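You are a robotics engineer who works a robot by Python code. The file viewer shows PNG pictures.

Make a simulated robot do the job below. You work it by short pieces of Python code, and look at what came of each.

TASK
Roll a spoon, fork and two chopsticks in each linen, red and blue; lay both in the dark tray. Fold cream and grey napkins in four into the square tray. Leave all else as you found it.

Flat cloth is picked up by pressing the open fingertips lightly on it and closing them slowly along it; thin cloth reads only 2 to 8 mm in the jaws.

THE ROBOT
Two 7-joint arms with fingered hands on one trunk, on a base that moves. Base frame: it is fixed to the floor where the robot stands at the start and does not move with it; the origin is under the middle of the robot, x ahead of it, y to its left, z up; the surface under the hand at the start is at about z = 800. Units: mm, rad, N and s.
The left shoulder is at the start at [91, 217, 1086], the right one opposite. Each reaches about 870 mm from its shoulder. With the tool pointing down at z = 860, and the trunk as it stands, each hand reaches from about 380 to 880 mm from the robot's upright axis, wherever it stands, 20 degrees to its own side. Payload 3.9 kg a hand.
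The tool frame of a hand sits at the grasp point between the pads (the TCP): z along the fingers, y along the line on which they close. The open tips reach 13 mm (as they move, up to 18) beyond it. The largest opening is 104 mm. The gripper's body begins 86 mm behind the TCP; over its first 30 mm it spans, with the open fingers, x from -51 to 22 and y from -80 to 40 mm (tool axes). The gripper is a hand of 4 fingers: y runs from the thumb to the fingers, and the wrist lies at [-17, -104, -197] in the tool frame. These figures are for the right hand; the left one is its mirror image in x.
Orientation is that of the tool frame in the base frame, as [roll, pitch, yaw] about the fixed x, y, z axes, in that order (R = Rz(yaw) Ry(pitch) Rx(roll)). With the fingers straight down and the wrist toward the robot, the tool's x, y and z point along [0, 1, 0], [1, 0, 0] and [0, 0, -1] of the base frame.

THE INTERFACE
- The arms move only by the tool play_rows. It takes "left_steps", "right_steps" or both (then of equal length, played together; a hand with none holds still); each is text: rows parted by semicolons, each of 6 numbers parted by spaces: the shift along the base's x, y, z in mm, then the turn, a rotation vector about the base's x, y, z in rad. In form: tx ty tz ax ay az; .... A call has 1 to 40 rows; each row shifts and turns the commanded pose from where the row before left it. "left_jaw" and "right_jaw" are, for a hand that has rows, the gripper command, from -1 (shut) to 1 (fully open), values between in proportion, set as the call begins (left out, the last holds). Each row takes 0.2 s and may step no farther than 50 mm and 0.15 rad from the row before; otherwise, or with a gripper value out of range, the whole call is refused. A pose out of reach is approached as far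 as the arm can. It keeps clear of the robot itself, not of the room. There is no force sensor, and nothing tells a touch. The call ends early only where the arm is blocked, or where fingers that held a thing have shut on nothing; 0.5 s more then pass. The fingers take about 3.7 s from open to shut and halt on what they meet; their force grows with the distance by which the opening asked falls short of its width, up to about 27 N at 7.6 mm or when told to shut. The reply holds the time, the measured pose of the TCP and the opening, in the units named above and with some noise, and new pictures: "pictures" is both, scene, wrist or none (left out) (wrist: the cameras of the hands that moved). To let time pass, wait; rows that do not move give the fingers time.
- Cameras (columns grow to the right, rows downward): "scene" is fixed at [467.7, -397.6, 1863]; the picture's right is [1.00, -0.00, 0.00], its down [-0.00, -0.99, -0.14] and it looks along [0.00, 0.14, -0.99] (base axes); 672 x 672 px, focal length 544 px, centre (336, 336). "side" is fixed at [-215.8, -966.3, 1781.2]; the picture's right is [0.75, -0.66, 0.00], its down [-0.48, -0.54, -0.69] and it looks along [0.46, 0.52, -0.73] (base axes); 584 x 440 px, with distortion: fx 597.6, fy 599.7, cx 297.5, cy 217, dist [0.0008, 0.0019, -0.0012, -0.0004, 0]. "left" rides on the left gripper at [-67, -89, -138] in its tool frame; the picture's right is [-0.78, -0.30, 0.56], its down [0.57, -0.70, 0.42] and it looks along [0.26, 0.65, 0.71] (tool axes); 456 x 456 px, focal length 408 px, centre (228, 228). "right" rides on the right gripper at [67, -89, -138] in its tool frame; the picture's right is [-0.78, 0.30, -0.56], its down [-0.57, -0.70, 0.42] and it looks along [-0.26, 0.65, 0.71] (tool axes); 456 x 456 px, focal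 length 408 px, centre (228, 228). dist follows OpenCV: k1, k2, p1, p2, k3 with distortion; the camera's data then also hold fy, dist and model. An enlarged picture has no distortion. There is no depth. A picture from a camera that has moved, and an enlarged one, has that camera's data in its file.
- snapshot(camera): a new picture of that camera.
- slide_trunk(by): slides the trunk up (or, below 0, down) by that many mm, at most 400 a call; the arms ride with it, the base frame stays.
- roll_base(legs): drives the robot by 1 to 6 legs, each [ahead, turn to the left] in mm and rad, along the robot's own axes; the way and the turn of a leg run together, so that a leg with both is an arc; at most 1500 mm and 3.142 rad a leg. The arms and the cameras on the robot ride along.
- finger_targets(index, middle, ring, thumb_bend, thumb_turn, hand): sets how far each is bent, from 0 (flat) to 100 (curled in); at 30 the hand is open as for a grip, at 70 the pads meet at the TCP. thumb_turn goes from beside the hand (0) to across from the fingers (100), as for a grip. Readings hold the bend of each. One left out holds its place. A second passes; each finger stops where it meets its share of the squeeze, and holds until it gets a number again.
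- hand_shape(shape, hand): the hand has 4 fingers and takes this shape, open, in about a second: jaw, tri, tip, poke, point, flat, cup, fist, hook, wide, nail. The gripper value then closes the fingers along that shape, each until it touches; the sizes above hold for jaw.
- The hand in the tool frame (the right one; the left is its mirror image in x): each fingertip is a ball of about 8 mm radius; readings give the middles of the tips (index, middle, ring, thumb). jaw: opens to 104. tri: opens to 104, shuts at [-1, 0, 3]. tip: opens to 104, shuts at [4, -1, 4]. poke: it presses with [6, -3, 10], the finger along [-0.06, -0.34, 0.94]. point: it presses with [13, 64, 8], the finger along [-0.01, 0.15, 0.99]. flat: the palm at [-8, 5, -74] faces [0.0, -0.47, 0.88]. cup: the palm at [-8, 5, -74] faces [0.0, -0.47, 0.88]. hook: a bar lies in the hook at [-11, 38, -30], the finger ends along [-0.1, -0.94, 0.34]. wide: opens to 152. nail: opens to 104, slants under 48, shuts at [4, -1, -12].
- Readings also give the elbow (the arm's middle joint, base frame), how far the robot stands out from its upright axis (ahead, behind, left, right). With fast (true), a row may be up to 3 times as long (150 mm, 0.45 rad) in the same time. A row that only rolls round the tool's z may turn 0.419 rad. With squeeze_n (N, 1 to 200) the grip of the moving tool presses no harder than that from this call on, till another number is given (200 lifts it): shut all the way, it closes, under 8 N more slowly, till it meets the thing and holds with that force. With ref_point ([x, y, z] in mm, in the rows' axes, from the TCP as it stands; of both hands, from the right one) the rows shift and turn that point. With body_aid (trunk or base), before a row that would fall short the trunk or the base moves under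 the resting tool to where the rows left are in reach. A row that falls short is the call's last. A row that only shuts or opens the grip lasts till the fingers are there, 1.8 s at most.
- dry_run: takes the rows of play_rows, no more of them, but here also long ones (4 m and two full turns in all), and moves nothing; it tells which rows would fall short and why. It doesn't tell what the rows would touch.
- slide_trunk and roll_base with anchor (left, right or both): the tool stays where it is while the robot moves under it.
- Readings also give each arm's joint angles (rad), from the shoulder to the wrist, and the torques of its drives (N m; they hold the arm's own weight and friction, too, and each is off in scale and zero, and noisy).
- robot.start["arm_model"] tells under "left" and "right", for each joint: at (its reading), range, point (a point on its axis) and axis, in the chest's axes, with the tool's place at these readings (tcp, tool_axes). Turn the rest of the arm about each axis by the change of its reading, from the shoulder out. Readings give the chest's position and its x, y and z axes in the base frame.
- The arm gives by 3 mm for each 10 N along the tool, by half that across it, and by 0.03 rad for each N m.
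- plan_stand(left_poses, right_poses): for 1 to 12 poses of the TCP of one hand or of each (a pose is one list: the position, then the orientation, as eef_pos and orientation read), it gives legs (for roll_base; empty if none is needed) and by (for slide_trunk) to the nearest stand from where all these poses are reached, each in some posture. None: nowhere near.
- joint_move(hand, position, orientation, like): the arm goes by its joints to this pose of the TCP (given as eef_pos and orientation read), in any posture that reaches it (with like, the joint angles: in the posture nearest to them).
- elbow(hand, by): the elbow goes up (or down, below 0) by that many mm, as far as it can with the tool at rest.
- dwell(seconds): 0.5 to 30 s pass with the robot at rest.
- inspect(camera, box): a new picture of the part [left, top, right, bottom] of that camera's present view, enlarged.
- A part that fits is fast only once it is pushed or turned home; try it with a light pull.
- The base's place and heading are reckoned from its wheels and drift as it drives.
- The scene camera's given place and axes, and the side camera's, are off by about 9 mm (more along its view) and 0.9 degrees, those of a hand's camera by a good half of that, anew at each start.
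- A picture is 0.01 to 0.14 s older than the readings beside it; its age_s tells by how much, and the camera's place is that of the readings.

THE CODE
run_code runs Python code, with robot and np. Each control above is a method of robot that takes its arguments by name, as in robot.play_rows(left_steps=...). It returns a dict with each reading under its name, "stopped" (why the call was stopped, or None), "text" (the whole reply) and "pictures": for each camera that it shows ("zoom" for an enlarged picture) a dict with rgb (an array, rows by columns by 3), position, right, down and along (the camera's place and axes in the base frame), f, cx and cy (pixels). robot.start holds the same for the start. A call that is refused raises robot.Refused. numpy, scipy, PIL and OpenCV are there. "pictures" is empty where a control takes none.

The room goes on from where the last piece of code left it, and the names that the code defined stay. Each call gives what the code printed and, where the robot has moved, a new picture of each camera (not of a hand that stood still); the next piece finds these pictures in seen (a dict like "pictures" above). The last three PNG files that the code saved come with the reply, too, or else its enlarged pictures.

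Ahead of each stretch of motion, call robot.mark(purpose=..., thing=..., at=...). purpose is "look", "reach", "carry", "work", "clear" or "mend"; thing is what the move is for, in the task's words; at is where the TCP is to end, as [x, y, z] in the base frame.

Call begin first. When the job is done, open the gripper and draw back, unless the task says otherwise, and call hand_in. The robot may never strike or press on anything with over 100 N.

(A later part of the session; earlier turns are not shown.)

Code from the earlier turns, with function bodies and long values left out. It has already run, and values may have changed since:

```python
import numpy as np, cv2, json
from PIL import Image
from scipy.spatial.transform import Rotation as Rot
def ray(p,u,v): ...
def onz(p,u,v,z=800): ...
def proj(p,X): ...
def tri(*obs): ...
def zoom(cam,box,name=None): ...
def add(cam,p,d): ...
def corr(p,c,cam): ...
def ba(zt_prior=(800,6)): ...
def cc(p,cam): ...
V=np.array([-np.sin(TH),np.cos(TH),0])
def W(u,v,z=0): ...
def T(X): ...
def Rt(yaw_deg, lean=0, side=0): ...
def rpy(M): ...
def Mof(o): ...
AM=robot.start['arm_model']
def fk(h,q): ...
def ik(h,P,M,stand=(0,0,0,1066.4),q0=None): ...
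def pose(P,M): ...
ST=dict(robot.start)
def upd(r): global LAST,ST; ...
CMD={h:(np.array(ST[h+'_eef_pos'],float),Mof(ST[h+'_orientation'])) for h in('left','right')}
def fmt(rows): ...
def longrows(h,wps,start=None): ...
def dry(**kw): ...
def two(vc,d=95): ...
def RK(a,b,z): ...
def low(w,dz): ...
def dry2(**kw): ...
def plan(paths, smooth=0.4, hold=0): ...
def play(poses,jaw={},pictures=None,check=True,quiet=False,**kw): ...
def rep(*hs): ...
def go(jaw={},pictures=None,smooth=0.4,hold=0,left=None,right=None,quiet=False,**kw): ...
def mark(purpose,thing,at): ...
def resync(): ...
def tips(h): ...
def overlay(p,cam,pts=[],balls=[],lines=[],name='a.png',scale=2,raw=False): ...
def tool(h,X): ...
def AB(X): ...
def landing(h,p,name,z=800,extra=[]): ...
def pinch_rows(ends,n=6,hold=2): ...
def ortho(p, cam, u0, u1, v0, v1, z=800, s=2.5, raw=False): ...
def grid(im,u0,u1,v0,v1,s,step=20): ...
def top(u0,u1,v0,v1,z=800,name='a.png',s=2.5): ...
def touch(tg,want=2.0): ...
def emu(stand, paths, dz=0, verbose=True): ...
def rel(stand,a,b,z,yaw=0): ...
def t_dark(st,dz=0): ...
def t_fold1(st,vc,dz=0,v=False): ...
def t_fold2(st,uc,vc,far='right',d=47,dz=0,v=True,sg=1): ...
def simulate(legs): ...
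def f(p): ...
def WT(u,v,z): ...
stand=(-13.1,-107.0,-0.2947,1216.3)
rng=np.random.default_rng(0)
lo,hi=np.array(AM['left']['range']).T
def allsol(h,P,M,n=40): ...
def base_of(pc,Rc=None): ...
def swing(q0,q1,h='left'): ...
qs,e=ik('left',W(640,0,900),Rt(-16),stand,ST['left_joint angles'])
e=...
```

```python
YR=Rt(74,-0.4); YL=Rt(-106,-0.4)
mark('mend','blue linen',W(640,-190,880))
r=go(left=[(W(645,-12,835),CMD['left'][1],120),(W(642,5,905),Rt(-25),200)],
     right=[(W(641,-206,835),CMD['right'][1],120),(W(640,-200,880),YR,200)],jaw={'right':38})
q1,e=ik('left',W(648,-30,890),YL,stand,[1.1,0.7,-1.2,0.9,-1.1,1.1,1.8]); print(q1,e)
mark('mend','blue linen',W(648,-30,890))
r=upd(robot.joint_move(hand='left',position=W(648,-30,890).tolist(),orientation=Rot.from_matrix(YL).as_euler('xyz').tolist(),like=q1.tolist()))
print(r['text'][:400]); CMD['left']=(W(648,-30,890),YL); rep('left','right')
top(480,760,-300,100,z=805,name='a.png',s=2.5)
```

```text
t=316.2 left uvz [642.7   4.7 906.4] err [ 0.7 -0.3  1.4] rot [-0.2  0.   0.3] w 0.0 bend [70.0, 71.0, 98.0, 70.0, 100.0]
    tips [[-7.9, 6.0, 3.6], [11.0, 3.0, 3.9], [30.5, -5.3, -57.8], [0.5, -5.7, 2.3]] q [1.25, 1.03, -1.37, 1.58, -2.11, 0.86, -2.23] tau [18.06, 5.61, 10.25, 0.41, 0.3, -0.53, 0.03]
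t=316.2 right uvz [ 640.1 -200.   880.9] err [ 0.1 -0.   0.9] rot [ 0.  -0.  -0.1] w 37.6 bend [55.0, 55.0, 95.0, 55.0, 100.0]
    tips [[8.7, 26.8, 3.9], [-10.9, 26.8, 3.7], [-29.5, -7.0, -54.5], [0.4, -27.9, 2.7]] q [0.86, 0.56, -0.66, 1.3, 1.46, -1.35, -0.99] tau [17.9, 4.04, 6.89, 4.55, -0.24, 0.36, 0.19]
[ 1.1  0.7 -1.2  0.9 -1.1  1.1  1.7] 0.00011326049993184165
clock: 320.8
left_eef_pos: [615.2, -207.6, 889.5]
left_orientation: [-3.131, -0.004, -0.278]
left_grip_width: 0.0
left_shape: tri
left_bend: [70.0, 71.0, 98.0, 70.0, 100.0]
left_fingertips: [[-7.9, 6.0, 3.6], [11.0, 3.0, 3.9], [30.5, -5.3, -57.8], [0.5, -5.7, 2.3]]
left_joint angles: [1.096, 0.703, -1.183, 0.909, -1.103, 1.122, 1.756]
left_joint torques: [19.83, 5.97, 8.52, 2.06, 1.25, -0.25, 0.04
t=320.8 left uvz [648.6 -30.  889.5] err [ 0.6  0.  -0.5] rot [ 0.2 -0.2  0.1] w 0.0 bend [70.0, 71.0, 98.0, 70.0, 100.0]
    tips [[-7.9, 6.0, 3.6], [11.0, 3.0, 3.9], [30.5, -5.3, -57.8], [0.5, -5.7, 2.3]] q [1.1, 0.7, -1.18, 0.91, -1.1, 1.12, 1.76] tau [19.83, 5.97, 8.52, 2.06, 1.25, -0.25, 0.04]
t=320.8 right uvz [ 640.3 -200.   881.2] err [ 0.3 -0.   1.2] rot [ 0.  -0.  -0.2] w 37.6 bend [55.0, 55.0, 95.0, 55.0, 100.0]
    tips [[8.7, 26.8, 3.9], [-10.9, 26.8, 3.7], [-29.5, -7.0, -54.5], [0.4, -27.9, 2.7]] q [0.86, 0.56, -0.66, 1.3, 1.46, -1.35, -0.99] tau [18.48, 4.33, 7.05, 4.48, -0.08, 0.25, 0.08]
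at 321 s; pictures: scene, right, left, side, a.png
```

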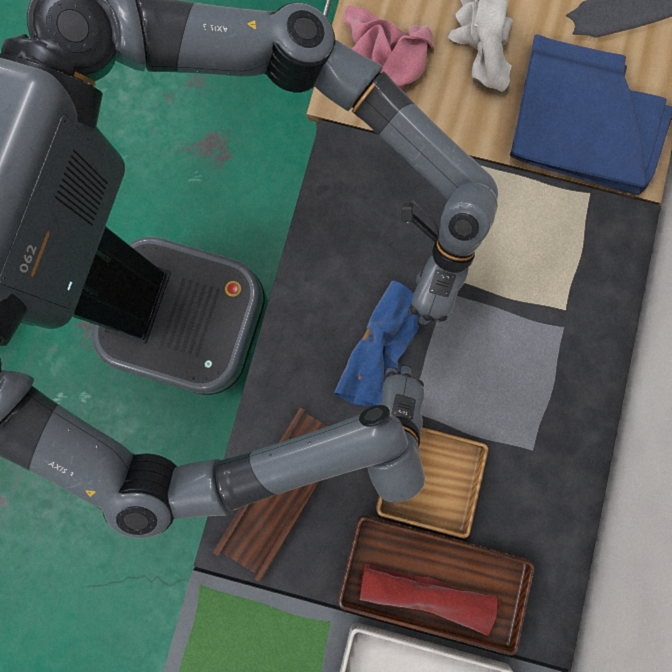

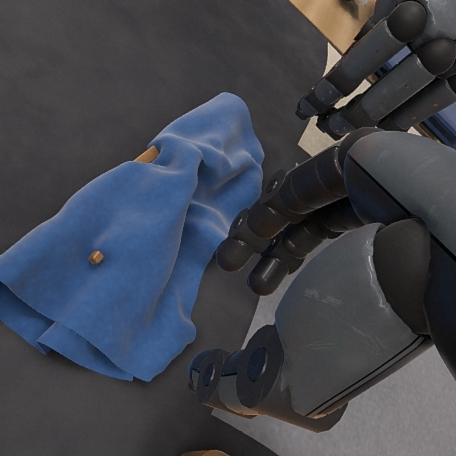

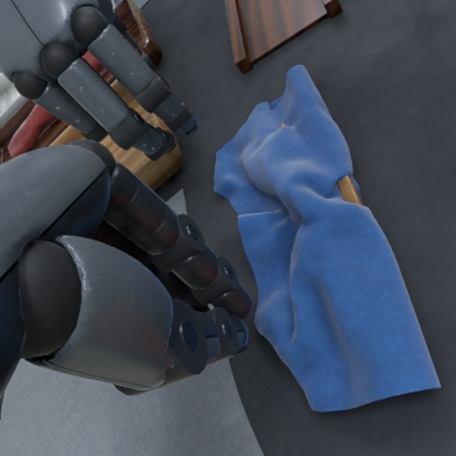

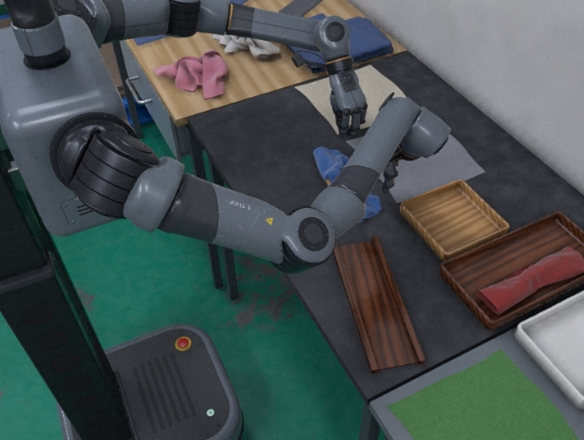

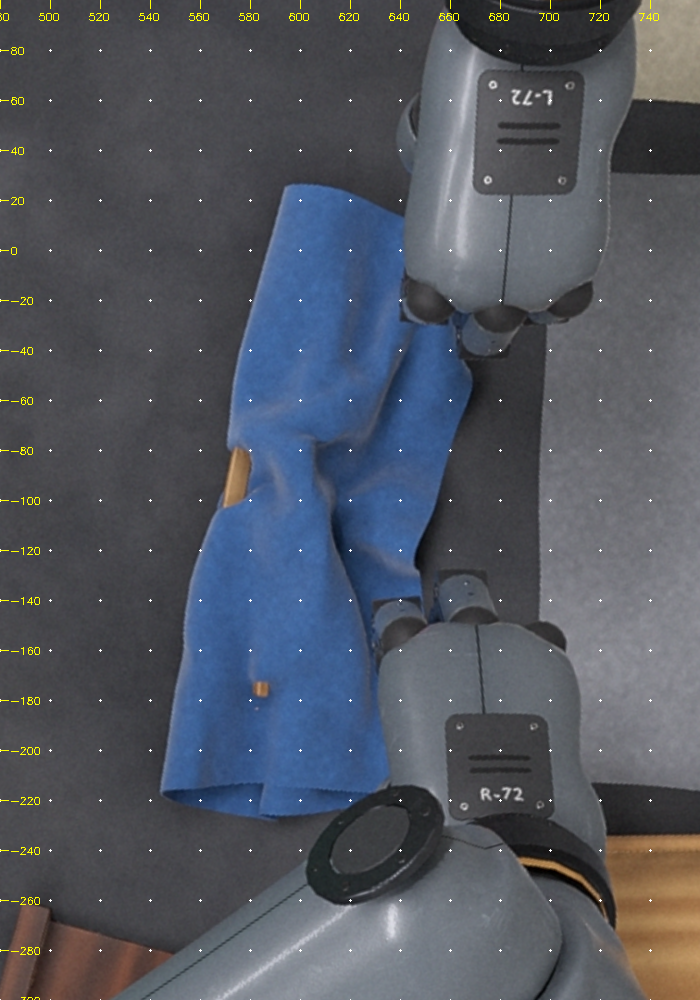

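```python
ims=[]
for h,(v0,v1) in (('right',(-250,-90)),('left',(-120,40))):
    p=zoom(h,[0,0,456,456])
    im,_,_=ortho(seen[h],h,540,700,v0,v1,803,4); ims.append(grid(im,540,700,v0,v1,4))
Image.fromarray(np.hstack(ims)).save('a.png')
zoom('right',[0,160,260,420],'b.png'); zoom('left',[190,170,450,430],'c.png')
```

```text
at 321 s; pictures: a.png, b.png, c.png
```

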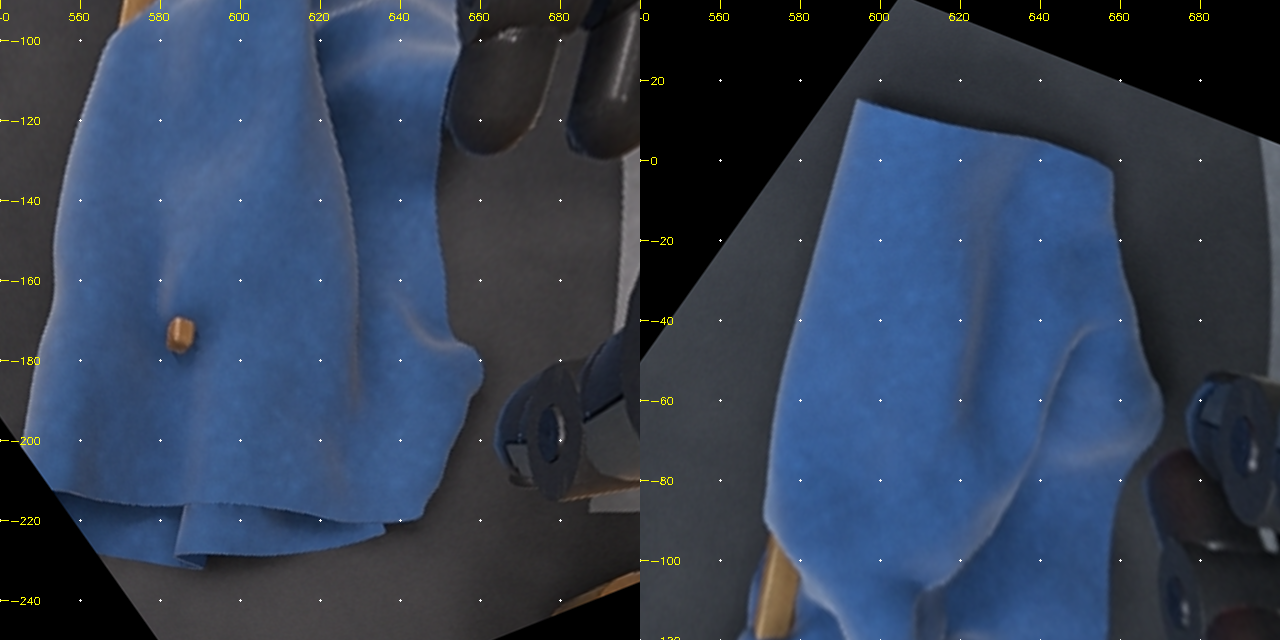

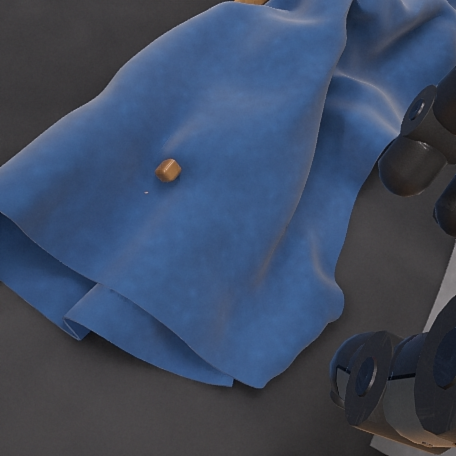

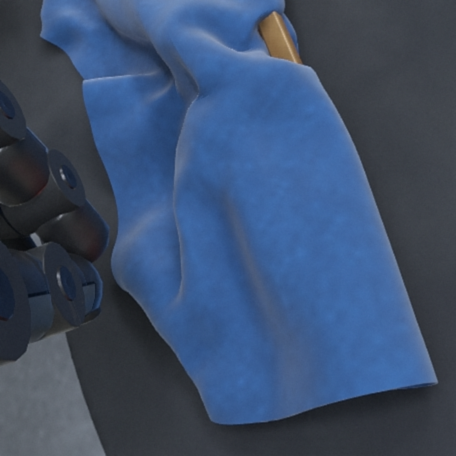

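```python
mark('mend','blue linen',W(643,-178,812))
r=go(left=[(W(653,-47,840),YL,120)],right=[(W(643,-179,840),YR,120)],jaw={'left':38},hold=2,pictures='wrist')
ims=[]
for h in ('right','left'):
    landing(h,r['pictures'][h],h+'.png',z=802)
```

```text
t=323.0 left uvz [652.8 -46.5 839.5] err [-0.2  0.5 -0.5] rot [0.1 0.2 0.1] w 36.0 bend [55.0, 55.0, 95.0, 57.0, 100.0]
    tips [[-9.5, 26.7, 3.8], [11.2, 26.8, 3.7], [29.3, -6.7, -53.7], [-0.4, -26.4, 2.5]] q [1.07, 0.57, -1.2, 0.74, -1.09, 1.09, 1.66] tau [20.16, 5.47, 7.28, 2.25, 1.14, -0.18, 0.08]
t=323.0 right uvz [ 643.  -178.9  841.1] err [0.  0.1 1.1] rot [ 0.  -0.1 -0.1] w 37.6 bend [55.0, 55.0, 95.0, 55.0, 100.0]
    tips [[8.7, 26.8, 3.9], [-10.9, 26.8, 3.7], [-29.5, -7.0, -54.5], [0.4, -27.9, 2.7]] q [0.86, 0.47, -0.7, 1.18, 1.42, -1.28, -1.04] tau [19.02, 3.6, 6.35, 4.68, -0.05, 0.18, 0.1]
right tips uvz [[634.362271733193, -152.10472701975598, 837.0060110811494], [653.9618167131669, -152.12967137951512, 837.2452063087325], [642.5858421852951, -206.80669565254462, 838.5831974102551]]
left tips uvz [[643.339768414079, -73.15282585163688, 835.5087513883724], [664.0401740342576, -73.20705019544377, 835.5250878696295], [652.3271097089325, -20.045576098537346, 837.2285537350768]]
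at 323 s; pictures: scene, right, left, side, right.png, left.png
```

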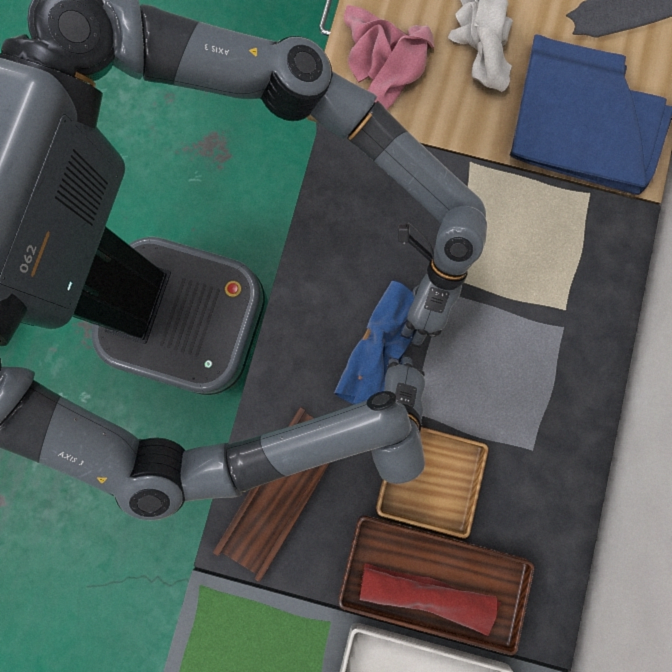

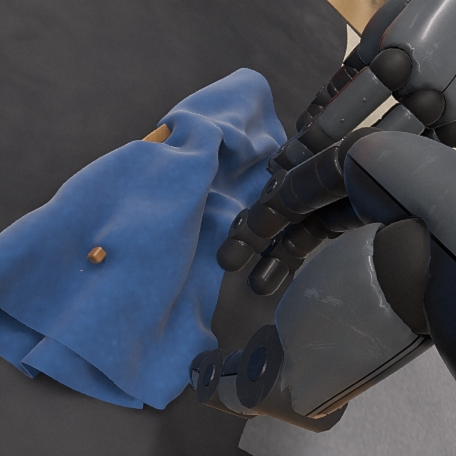

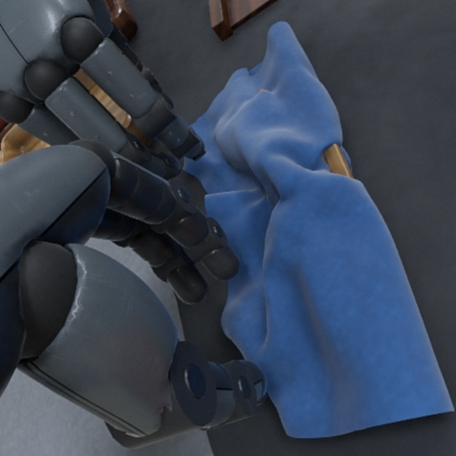

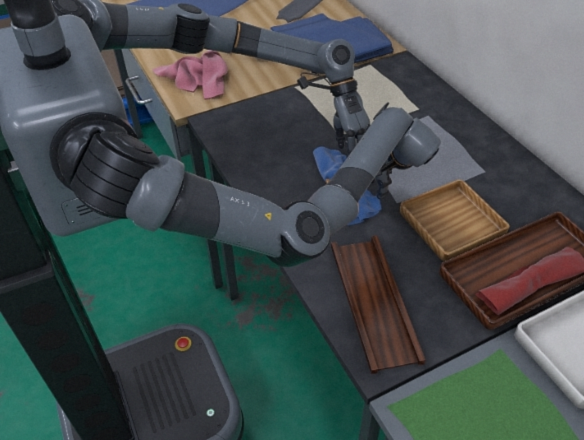

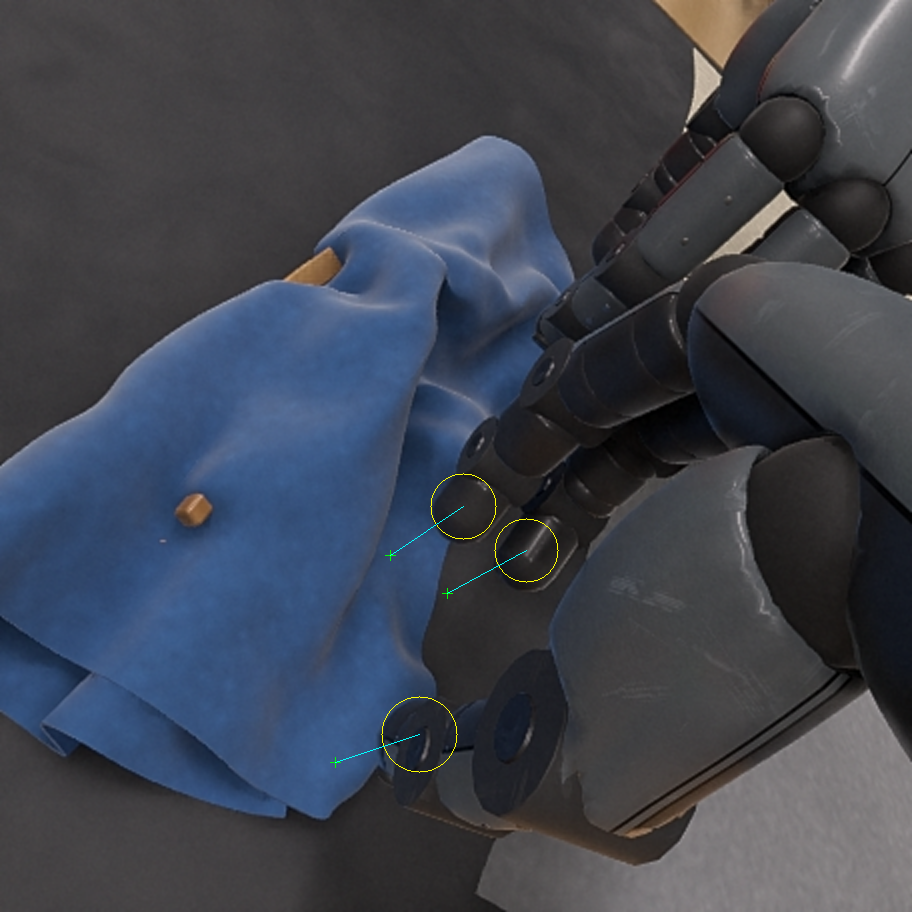

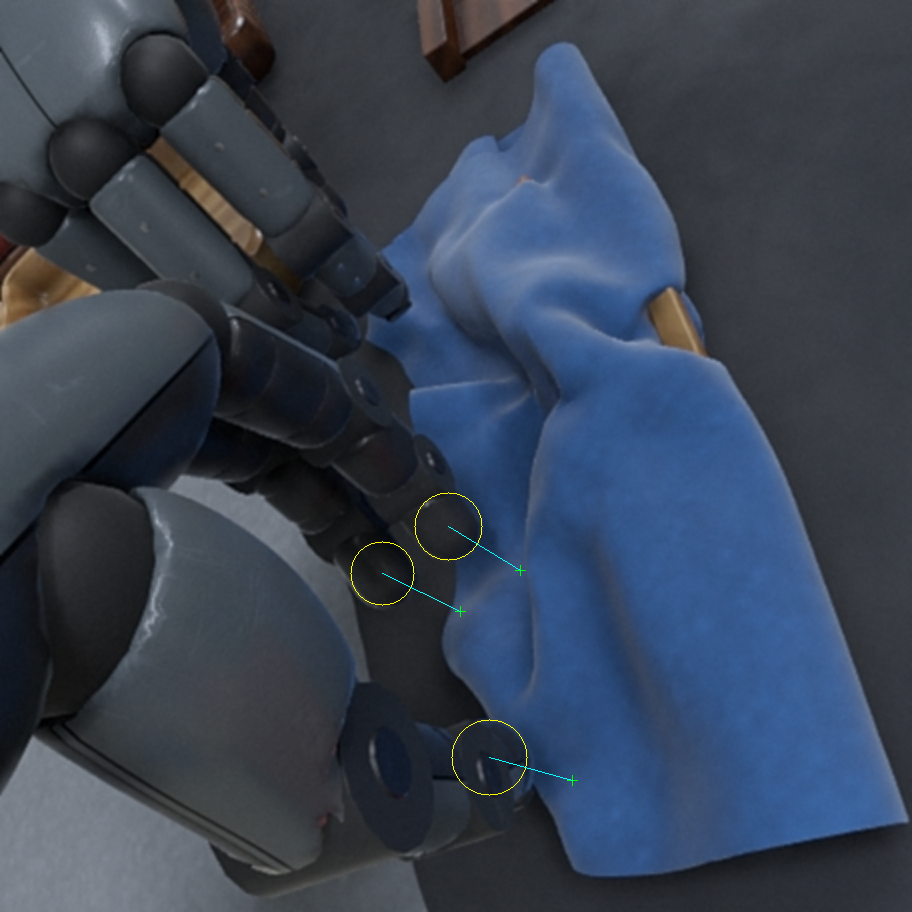

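```python
mark('mend','blue linen',W(644,-178,812))
touch({'left':(653.5,-47,814,YL),'right':(644,-178,813,YR)})
r=play(pinch_rows({'left':[0,0,0],'right':[0,0,0]},n=6,hold=2),jaw={'left':0,'right':0},squeeze_n=20,check=False)
mark('mend','blue linen',W(630,-178,845))
r=go(left=[(W(651,-47,828),YL,60),(W(640,-47,848),YL,80)],right=[(W(642,-178,828),YR,60),(W(630,-178,848),YR,80)],pictures='wrist')
```

```text
give {'left': -0.4, 'right': 1.2} {'left': 814.0, 'right': 813.0}
give {'left': 1.2, 'right': 1.4} {'left': 812.0, 'right': 811.7}
give {'left': 2.4, 'right': 2.1} {'left': 810.7, 'right': 810.6}
t=329.7 left uvz [653.2 -47.4 813.5] err [-0.3 -0.4  2.8] rot [0.1 0.  0.1] w 0.0 bend [69.0, 71.0, 100.0, 70.0, 100.0]
    tips [[-6.6, 4.4, 3.9], [10.4, 4.2, 5.4], [29.6, -4.2, -63.8], [0.6, -11.8, 3.8]] q [1.04, 0.51, -1.21, 0.64, -1.08, 1.08, 1.6] tau [17.0, 4.11, 5.02, 0.71, 0.42, -0.17, -0.03]
t=329.7 right uvz [ 643.6 -177.6  812.7] err [-0.4  0.4  2.1] rot [ 0.  -0.2 -0.1] w 0.0 bend [70.0, 72.0, 100.0, 70.0, 100.0]
    tips [[7.4, 2.3, 4.2], [-10.9, -0.8, 3.3], [-29.7, -5.1, -64.8], [0.1, -8.5, 3.4]] q [0.86, 0.43, -0.72, 1.09, 1.42, -1.24, -1.1] tau [17.63, 3.38, 4.86, 3.95, -0.23, 0.19, 0.09]
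t=331.0 left uvz [639.9 -46.3 847.8] err [-0.1  0.7 -0.2] rot [0.1 0.1 0.1] w 0.0 bend [69.0, 71.0, 100.0, 70.0, 100.0]
    tips [[-6.6, 4.4, 3.9], [10.4, 4.2, 5.4], [29.6, -4.2, -63.8], [0.6, -11.8, 3.8]] q [1.05, 0.63, -1.21, 0.86, -1.11, 1.06, 1.72] tau [19.35, 4.41, 8.16, 1.76, 1.29, -0.05, -0.01]
t=331.0 right uvz [ 630.2 -177.6  848.3] err [0.2 0.4 0.3] rot [ 0.  -0.2 -0.1] w 0.0 bend [70.0, 72.0, 100.0, 70.0, 100.0]
    tips [[7.4, 2.3, 4.2], [-10.9, -0.8, 3.3], [-29.7, -5.1, -64.8], [-0.7, -9.3, 2.6]] q [0.83, 0.51, -0.72, 1.29, 1.42, -1.28, -0.99] tau [17.77, 3.77, 7.09, 4.17, -0.04, 0.21, 0.06]
at 331 s; pictures: scene, right, left, side
```

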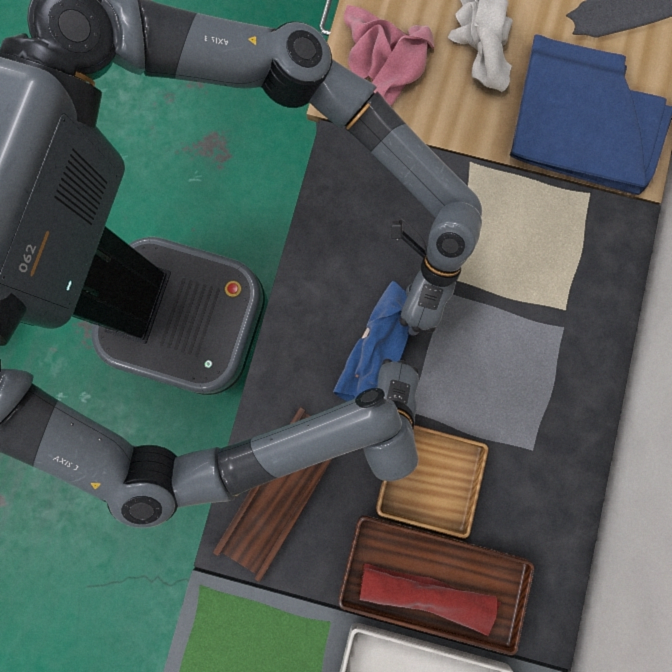

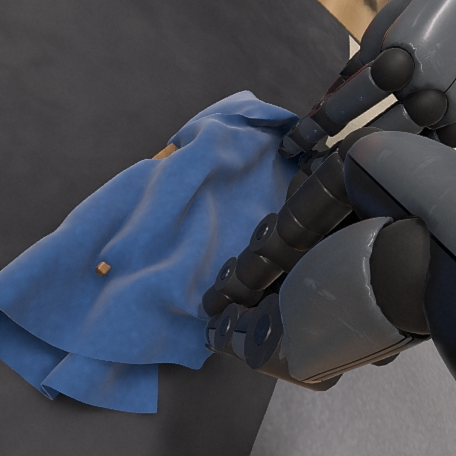

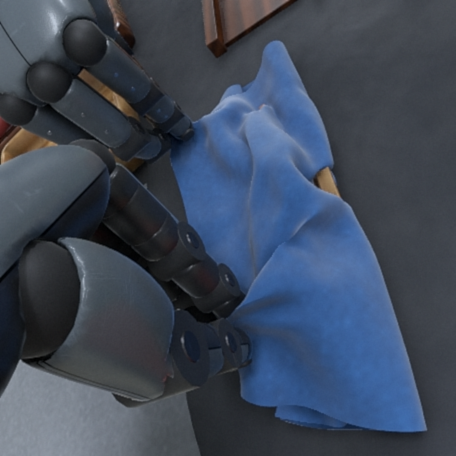

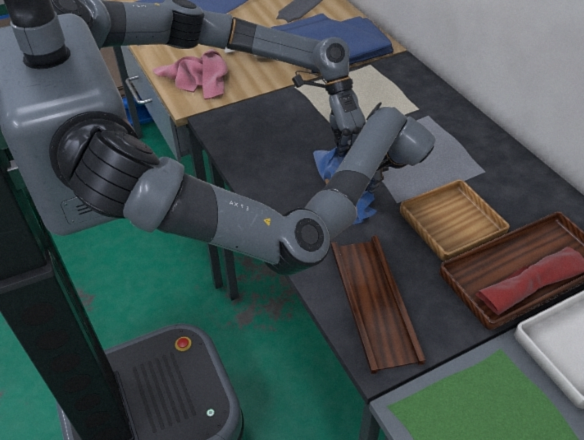

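```python
mark('mend','blue linen',W(555,-180,886))
r=go(left=[(W(615,-45,868),YL,80),(W(575,-43,880),YL,80)],right=[(W(600,-179,872),YR,80),(W(555,-180,886),YR,80)],pictures='wrist',squeeze_n=12)
top(440,720,-300,100,z=805,name='a.png',s=2.5)
```

```text
t=333.7 left uvz [575.4 -43.  879.8] err [ 0.4  0.  -0.2] rot [-0.1  0.2  0.1] w 0.0 bend [70.0, 70.0, 100.0, 70.0, 100.0]
    tips [[-7.2, 2.5, 3.9], [10.4, 4.2, 5.4], [29.6, -4.2, -63.8], [1.0, -12.8, 4.4]] q [1.0, 0.87, -1.2, 1.3, -1.17, 0.98, 1.94] tau [17.45, 5.12, 9.46, 2.02, 1.1, -0.23, 0.0]
t=333.7 right uvz [ 554.9 -179.8  887.2] err [-0.1  0.2  1.2] rot [ 0.2 -0.  -0.2] w 0.0 bend [70.0, 72.0, 100.0, 70.0, 100.0]
    tips [[7.0, 2.9, 3.7], [-11.6, -0.1, 3.8], [-29.7, -5.1, -64.8], [-0.7, -9.3, 2.6]] q [0.65, 0.69, -0.67, 1.75, 1.39, -1.31, -0.75] tau [14.6, 4.34, 7.63, 4.37, -0.3, 0.24, 0.09]
at 334 s; pictures: scene, right, left, side, a.png
```

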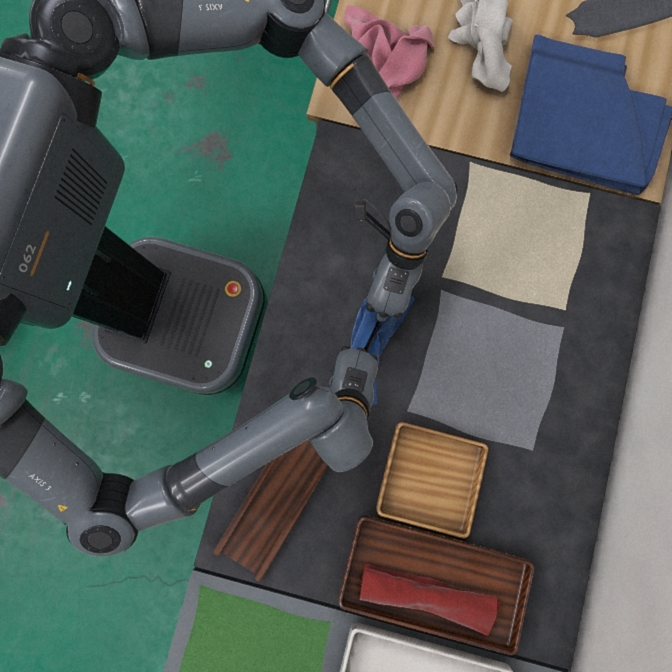

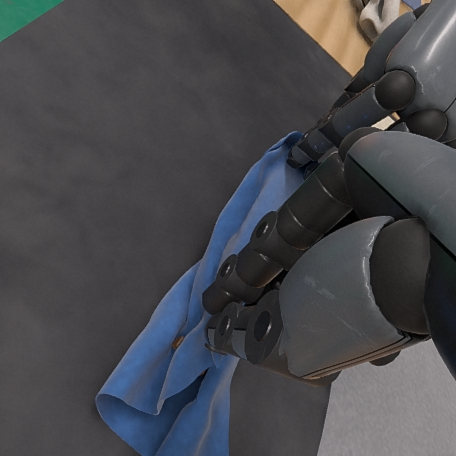

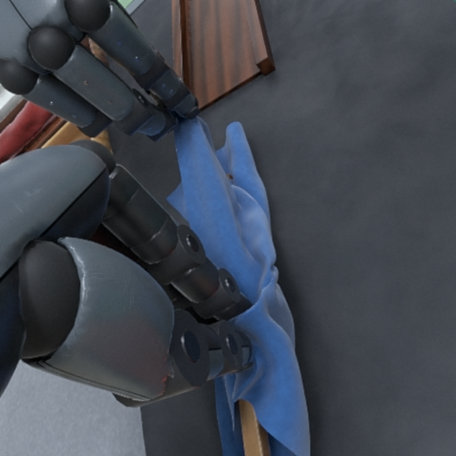

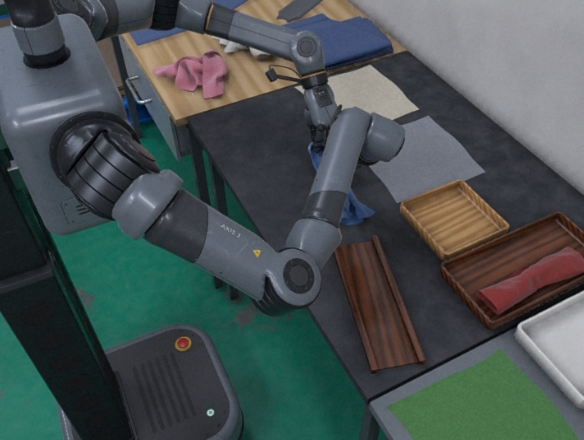

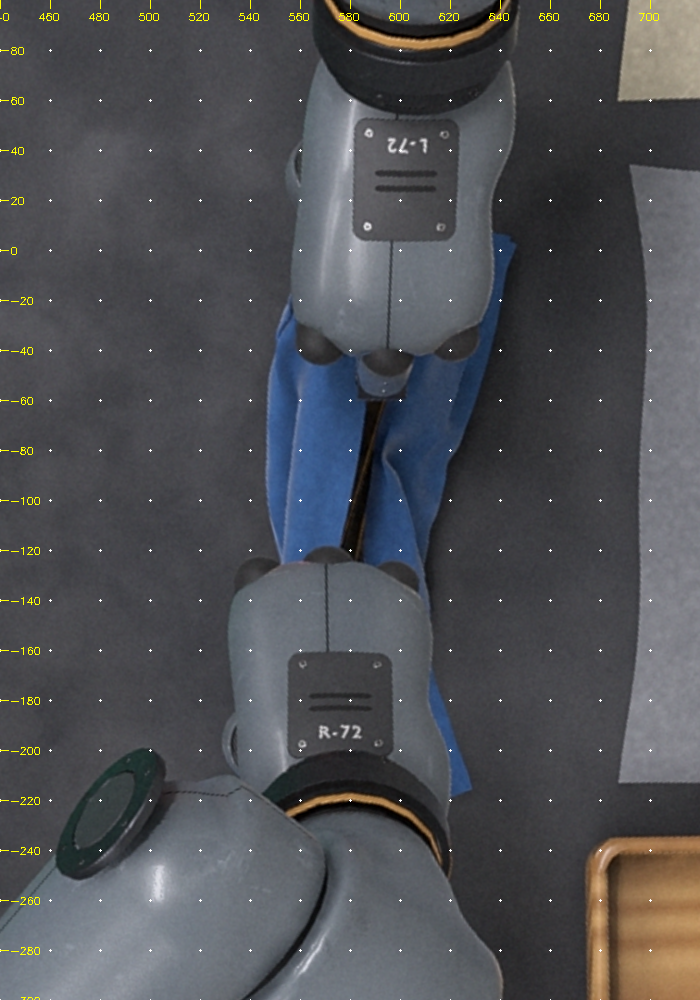

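```python
zoom('right',[80,256,280,456],'a.png'); zoom('left',[150,100,330,280],'b.png'); zoom('side',[325,175,385,235],'c.png')
```

```text
at 338 s; pictures: a.png, b.png, c.png
```

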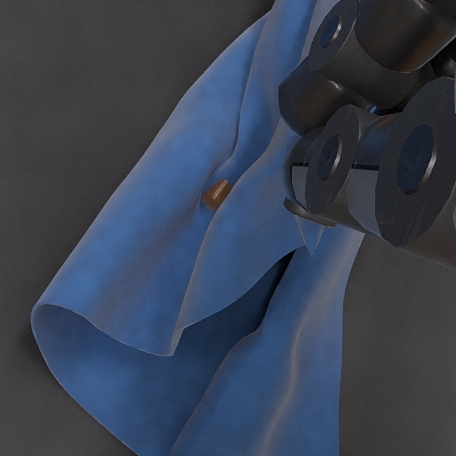

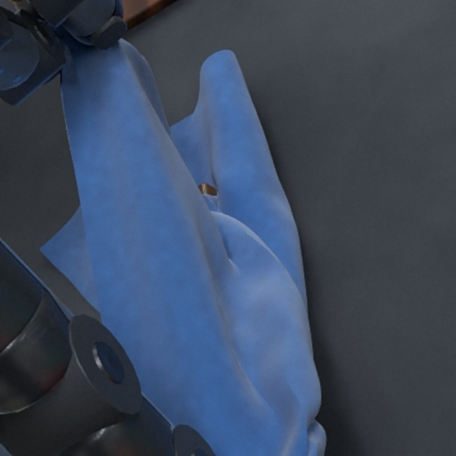

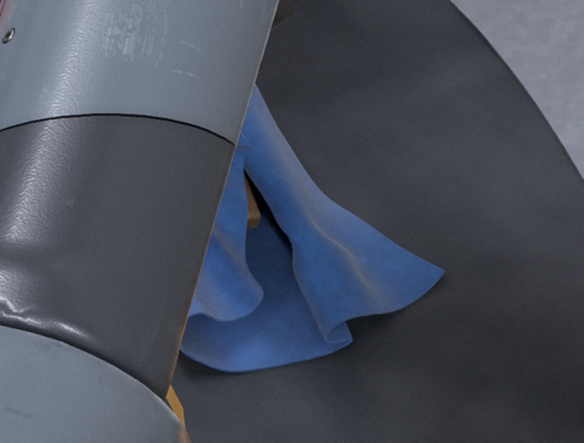

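```python
mark('mend','blue linen',W(500,-188,886))
r=go(left=[(W(550,-47,886),YL,70),(W(520,-48,878),YL,70)],right=[(W(532,-187,895),YR,70),(W(500,-188,886),YR,70)],pictures='wrist')
top(440,720,-300,100,z=805,name='a.png',s=2.5)
```

```text
t=339.3 left uvz [520.  -48.7 878. ] err [-0.  -0.7  0. ] rot [-0.2  0.2  0.1] w 0.0 bend [70.0, 70.0, 100.0, 70.0, 100.0]
    tips [[-7.2, 2.5, 3.9], [10.4, 4.2, 5.4], [29.6, -4.2, -63.8], [1.0, -12.8, 4.4]] q [0.94, 0.99, -1.22, 1.55, -1.24, 0.9, 2.06] tau [15.71, 6.57, 9.74, 1.52, 0.92, -0.22, -0.06]
t=339.3 right uvz [ 500.1 -188.3  887.8] err [ 0.1 -0.3  1.8] rot [ 0.3 -0.  -0.2] w 0.0 bend [70.0, 72.0, 100.0, 70.0, 100.0]
    tips [[7.0, 2.9, 3.7], [-11.6, -0.1, 3.8], [-29.7, -5.1, -64.8], [-0.7, -9.3, 2.6]] q [0.51, 0.78, -0.64, 1.99, 1.36, -1.29, -0.67] tau [13.05, 4.42, 7.44, 3.85, -0.41, 0.15, 0.08]
at 340 s; pictures: scene, right, left, side, a.png
```

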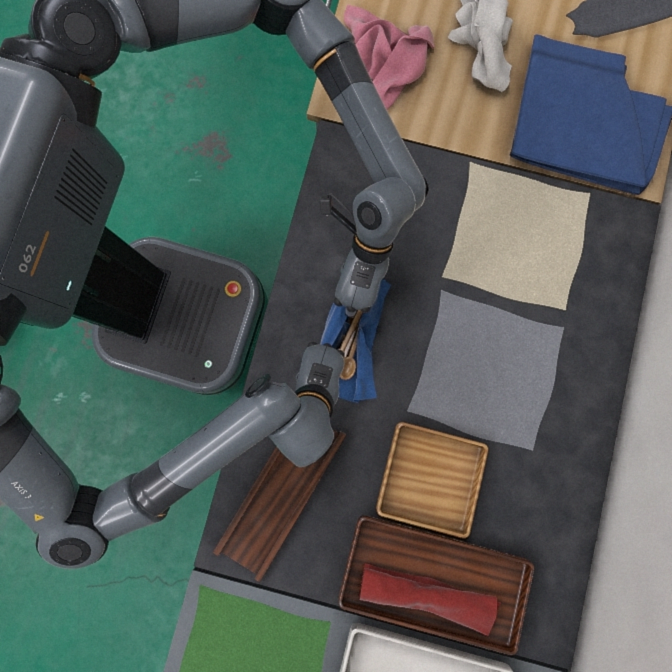

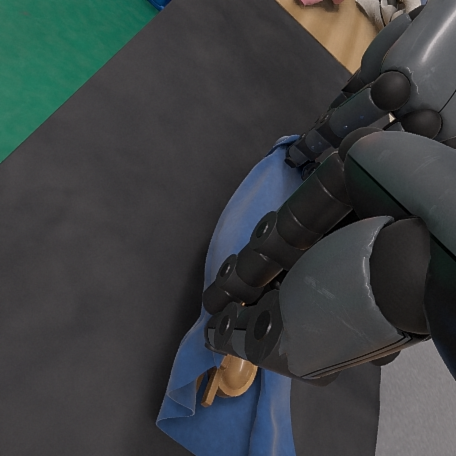

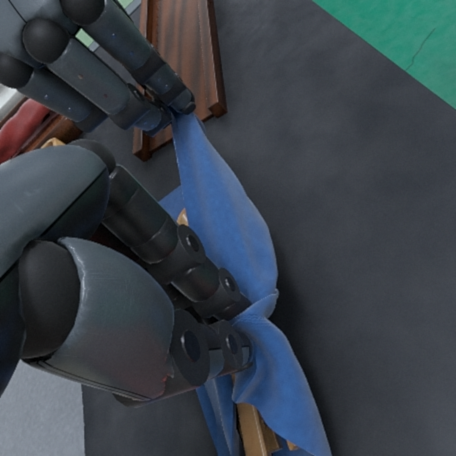

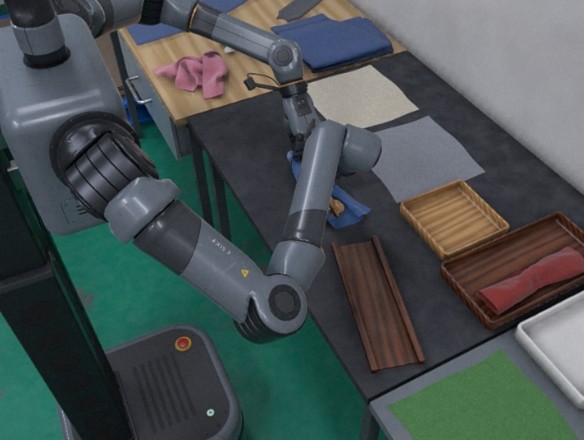

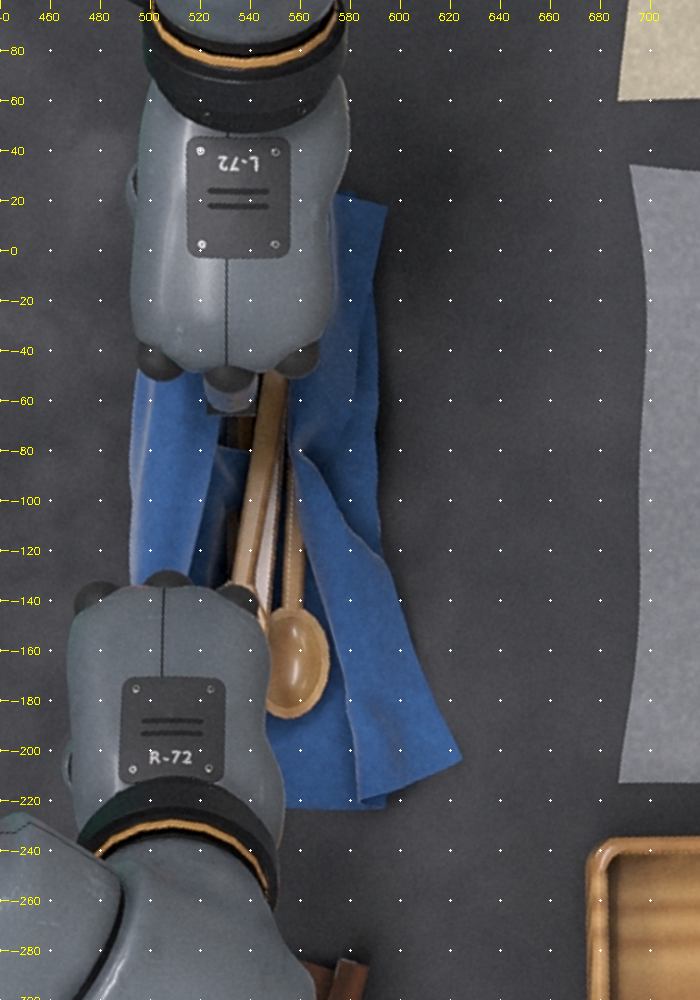

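```python
def tilt(M,deg): return Rot.from_rotvec(-V*np.radians(deg)).as_matrix()@M
pl=[(W(490,-47,875),tilt(YL,30)),(W(460,-45,862),tilt(YL,62)),(W(438,-44,842),tilt(YL,97)),(W(400,-44,845),tilt(YL,97))]
pr=[(W(474,-187,880),tilt(YR,30)),(W(450,-186,864),tilt(YR,62)),(W(430,-186,842),tilt(YR,97)),(W(392,-186,845),tilt(YR,97))]
dry2(left=pl,right=pr)
zoom('right',[140,316,280,456],'a.png'); top(500,640,-230,-40,z=808,name='b.png',s=5); zoom('side',[310,180,380,240],'c.png')
```

```text
every row is in reach
at 345 s; pictures: scene, side, a.png, b.png, c.png
```

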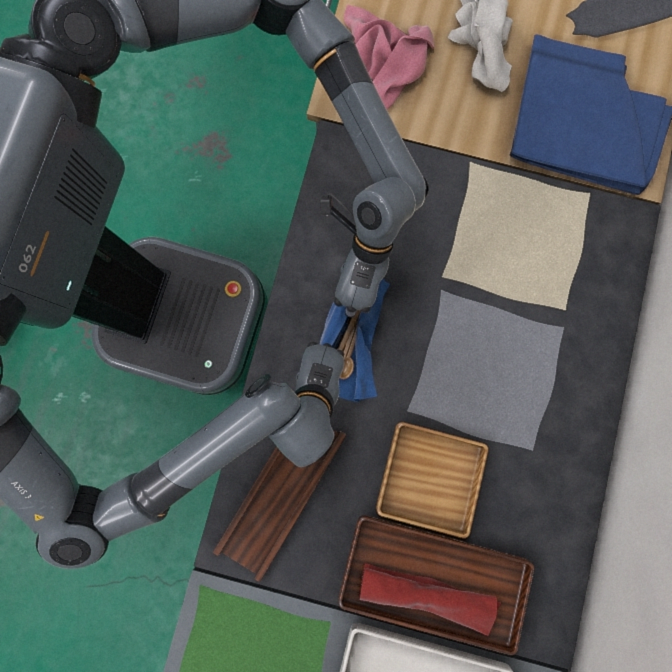

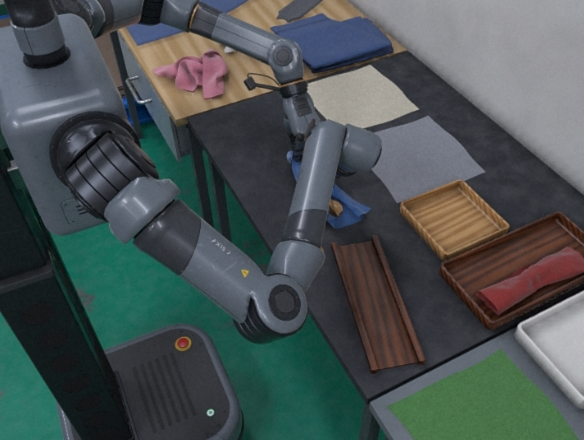

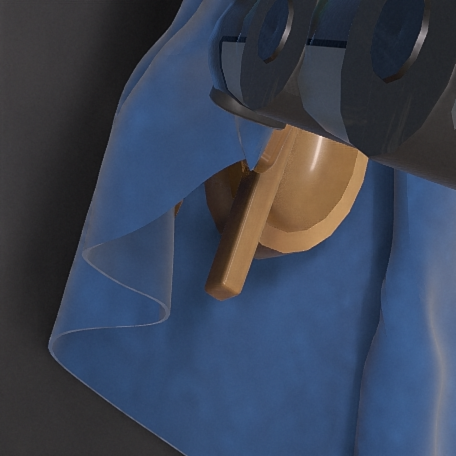

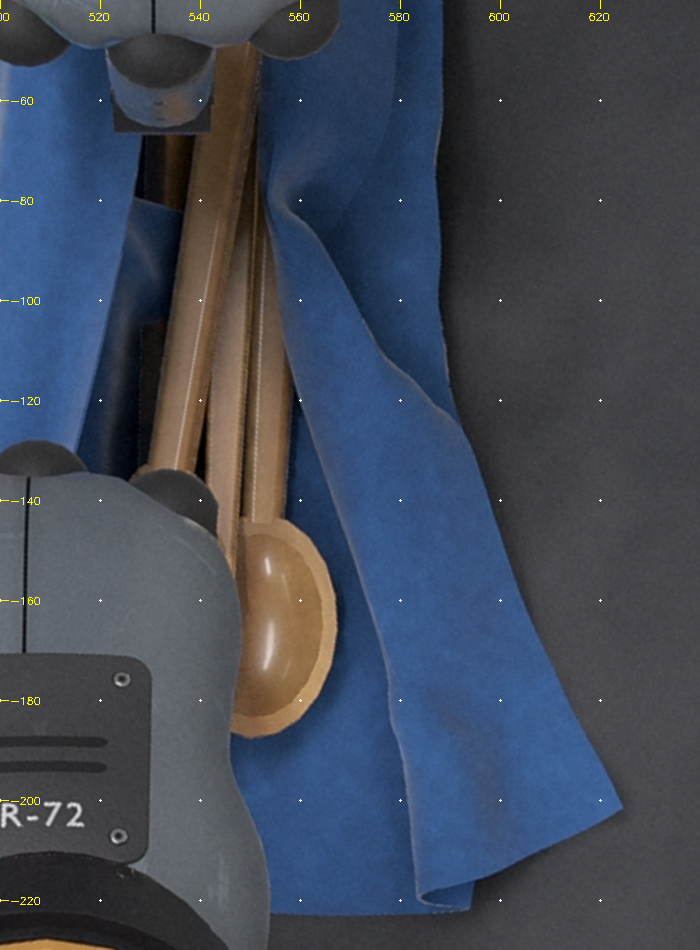

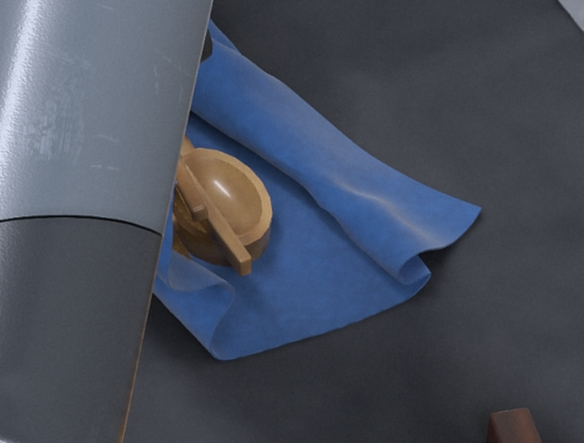

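```python
mark('mend','blue linen',W(450,-186,862))
r=go(left=[(pl[0][0],pl[0][1],80),(pl[1][0],pl[1][1],80)],right=[(pr[0][0],pr[0][1],80),(pr[1][0],pr[1][1],80)],pictures='wrist')
top(360,680,-300,100,z=805,name='a.png',s=2.5)
```

```text
t=348.4 left uvz [459.8 -45.4 862.3] err [-0.2 -0.4  0.3] rot [-0.2  0.1  0.1] w 0.0 bend [69.0, 70.0, 100.0, 70.0, 100.0]
    tips [[-7.5, 2.3, 3.2], [10.4, 4.2, 5.4], [29.6, -4.2, -63.8], [1.0, -12.8, 4.4]] q [-0.07, 0.94, -0.6, 2.24, -2.86, 0.38, 2.32] tau [5.98, 4.51, 6.8, 5.56, 0.12, -0.6, -0.02]
t=348.4 right uvz [ 449.5 -185.4  865. ] err [-0.5  0.6  1. ] rot [-0.2  0.1  0.3] w 0.0 bend [69.0, 72.0, 100.0, 70.0, 100.0]
    tips [[7.1, 4.5, 4.0], [-11.6, -0.1, 3.8], [-29.7, -5.1, -64.8], [-0.1, -9.0, 3.7]] q [-0.32, 0.71, -0.75, 2.28, -0.1, -0.38, -0.87] tau [1.93, 1.89, 4.14, 7.51, -1.16, 0.5, 0.09]
at 349 s; pictures: scene, right, left, side, a.png
```

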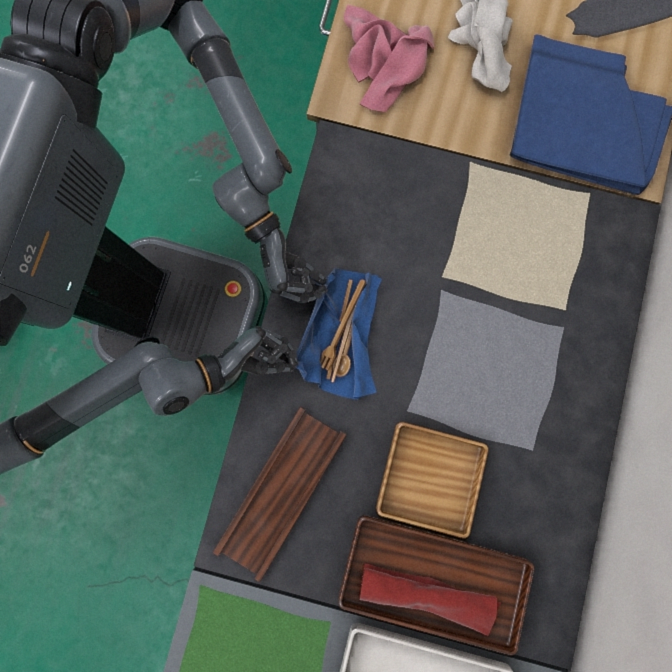

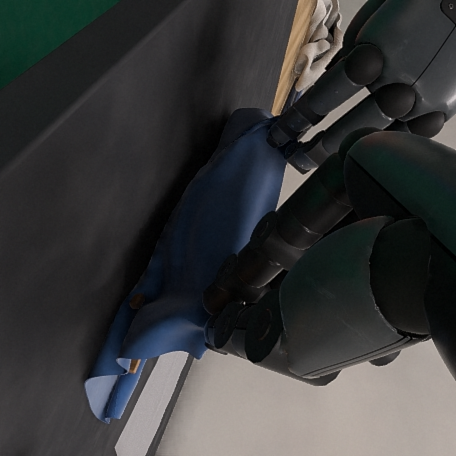

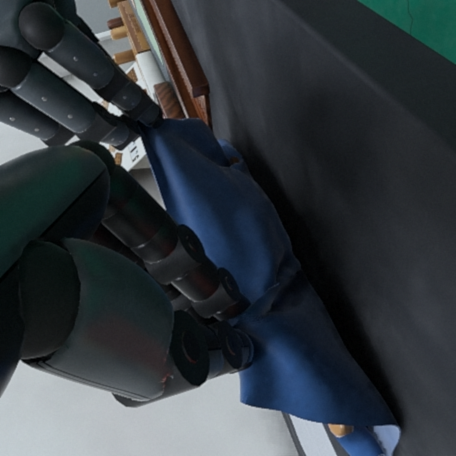

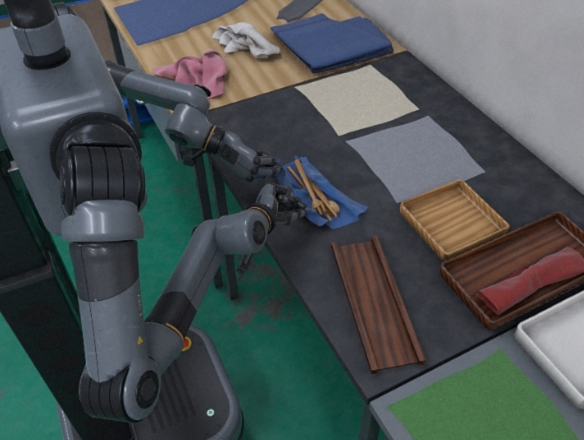

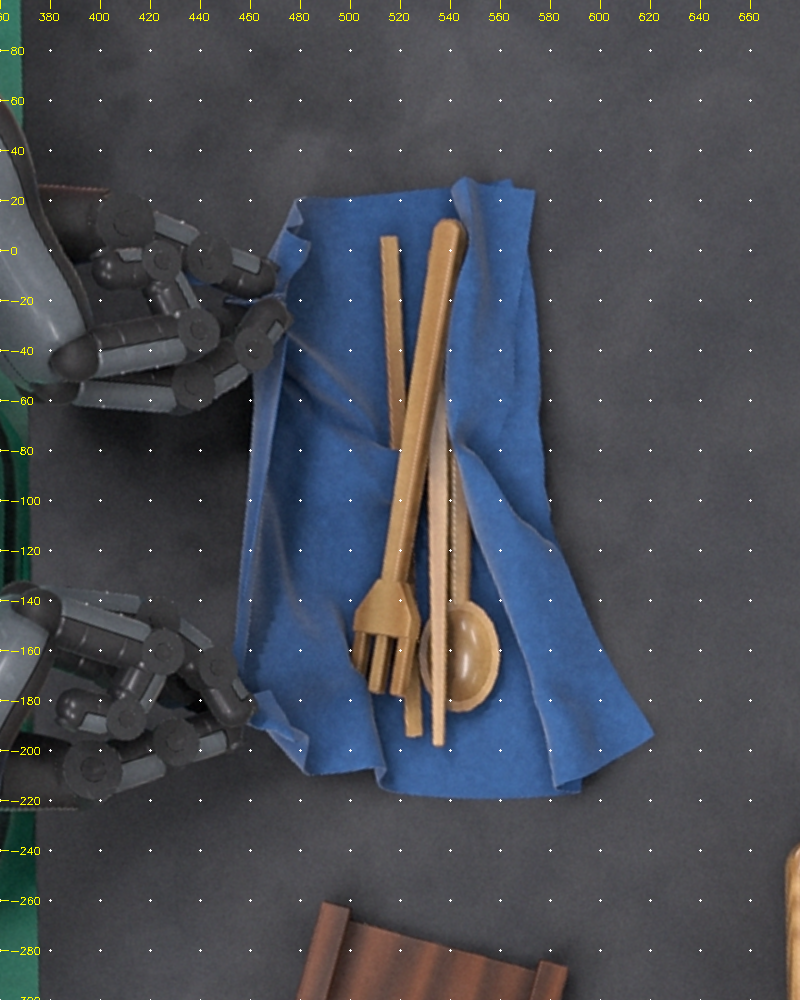

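```python
mark('mend','blue linen',W(424,-184,842))
r=go(left=[(W(428,-43,842),tilt(YL,97),70)],right=[(W(422,-184,842),tilt(YR,97),70)],pictures='wrist')
top(360,680,-300,100,z=805,name='a.png',s=2.5); zoom('side',[270,150,370,240],'b.png')
```

```text
t=351.3 left uvz [428.  -43.1 842.1] err [-0.  -0.1  0.1] rot [-0.1 -0.1 -0.3] w 0.0 bend [70.0, 71.0, 100.0, 70.0, 100.0]
    tips [[-7.5, 2.3, 3.2], [10.4, 4.2, 5.4], [29.6, -4.2, -63.8], [1.0, -12.8, 4.4]] q [-0.36, 0.68, -0.61, 1.88, -2.85, -0.48, 1.54] tau [3.14, 2.19, 2.6, 8.01, 0.74, -1.11, 0.02]
t=351.3 right uvz [ 421.4 -184.2  843.6] err [-0.6 -0.2  1.6] rot [-0.2 -0.3  0. ] w 0.0 bend [71.0, 72.0, 100.0, 70.0, 100.0]
    tips [[7.0, 1.0, 4.3], [-11.6, -0.1, 3.8], [-29.7, -5.1, -64.8], [-0.1, -8.1, 2.7]] q [-0.62, 0.29, -0.6, 1.85, -0.4, 0.52, -1.35] tau [-0.14, -0.85, -0.27, 7.52, -0.46, 0.89, 0.12]
at 352 s; pictures: scene, right, left, side, a.png, b.png
```

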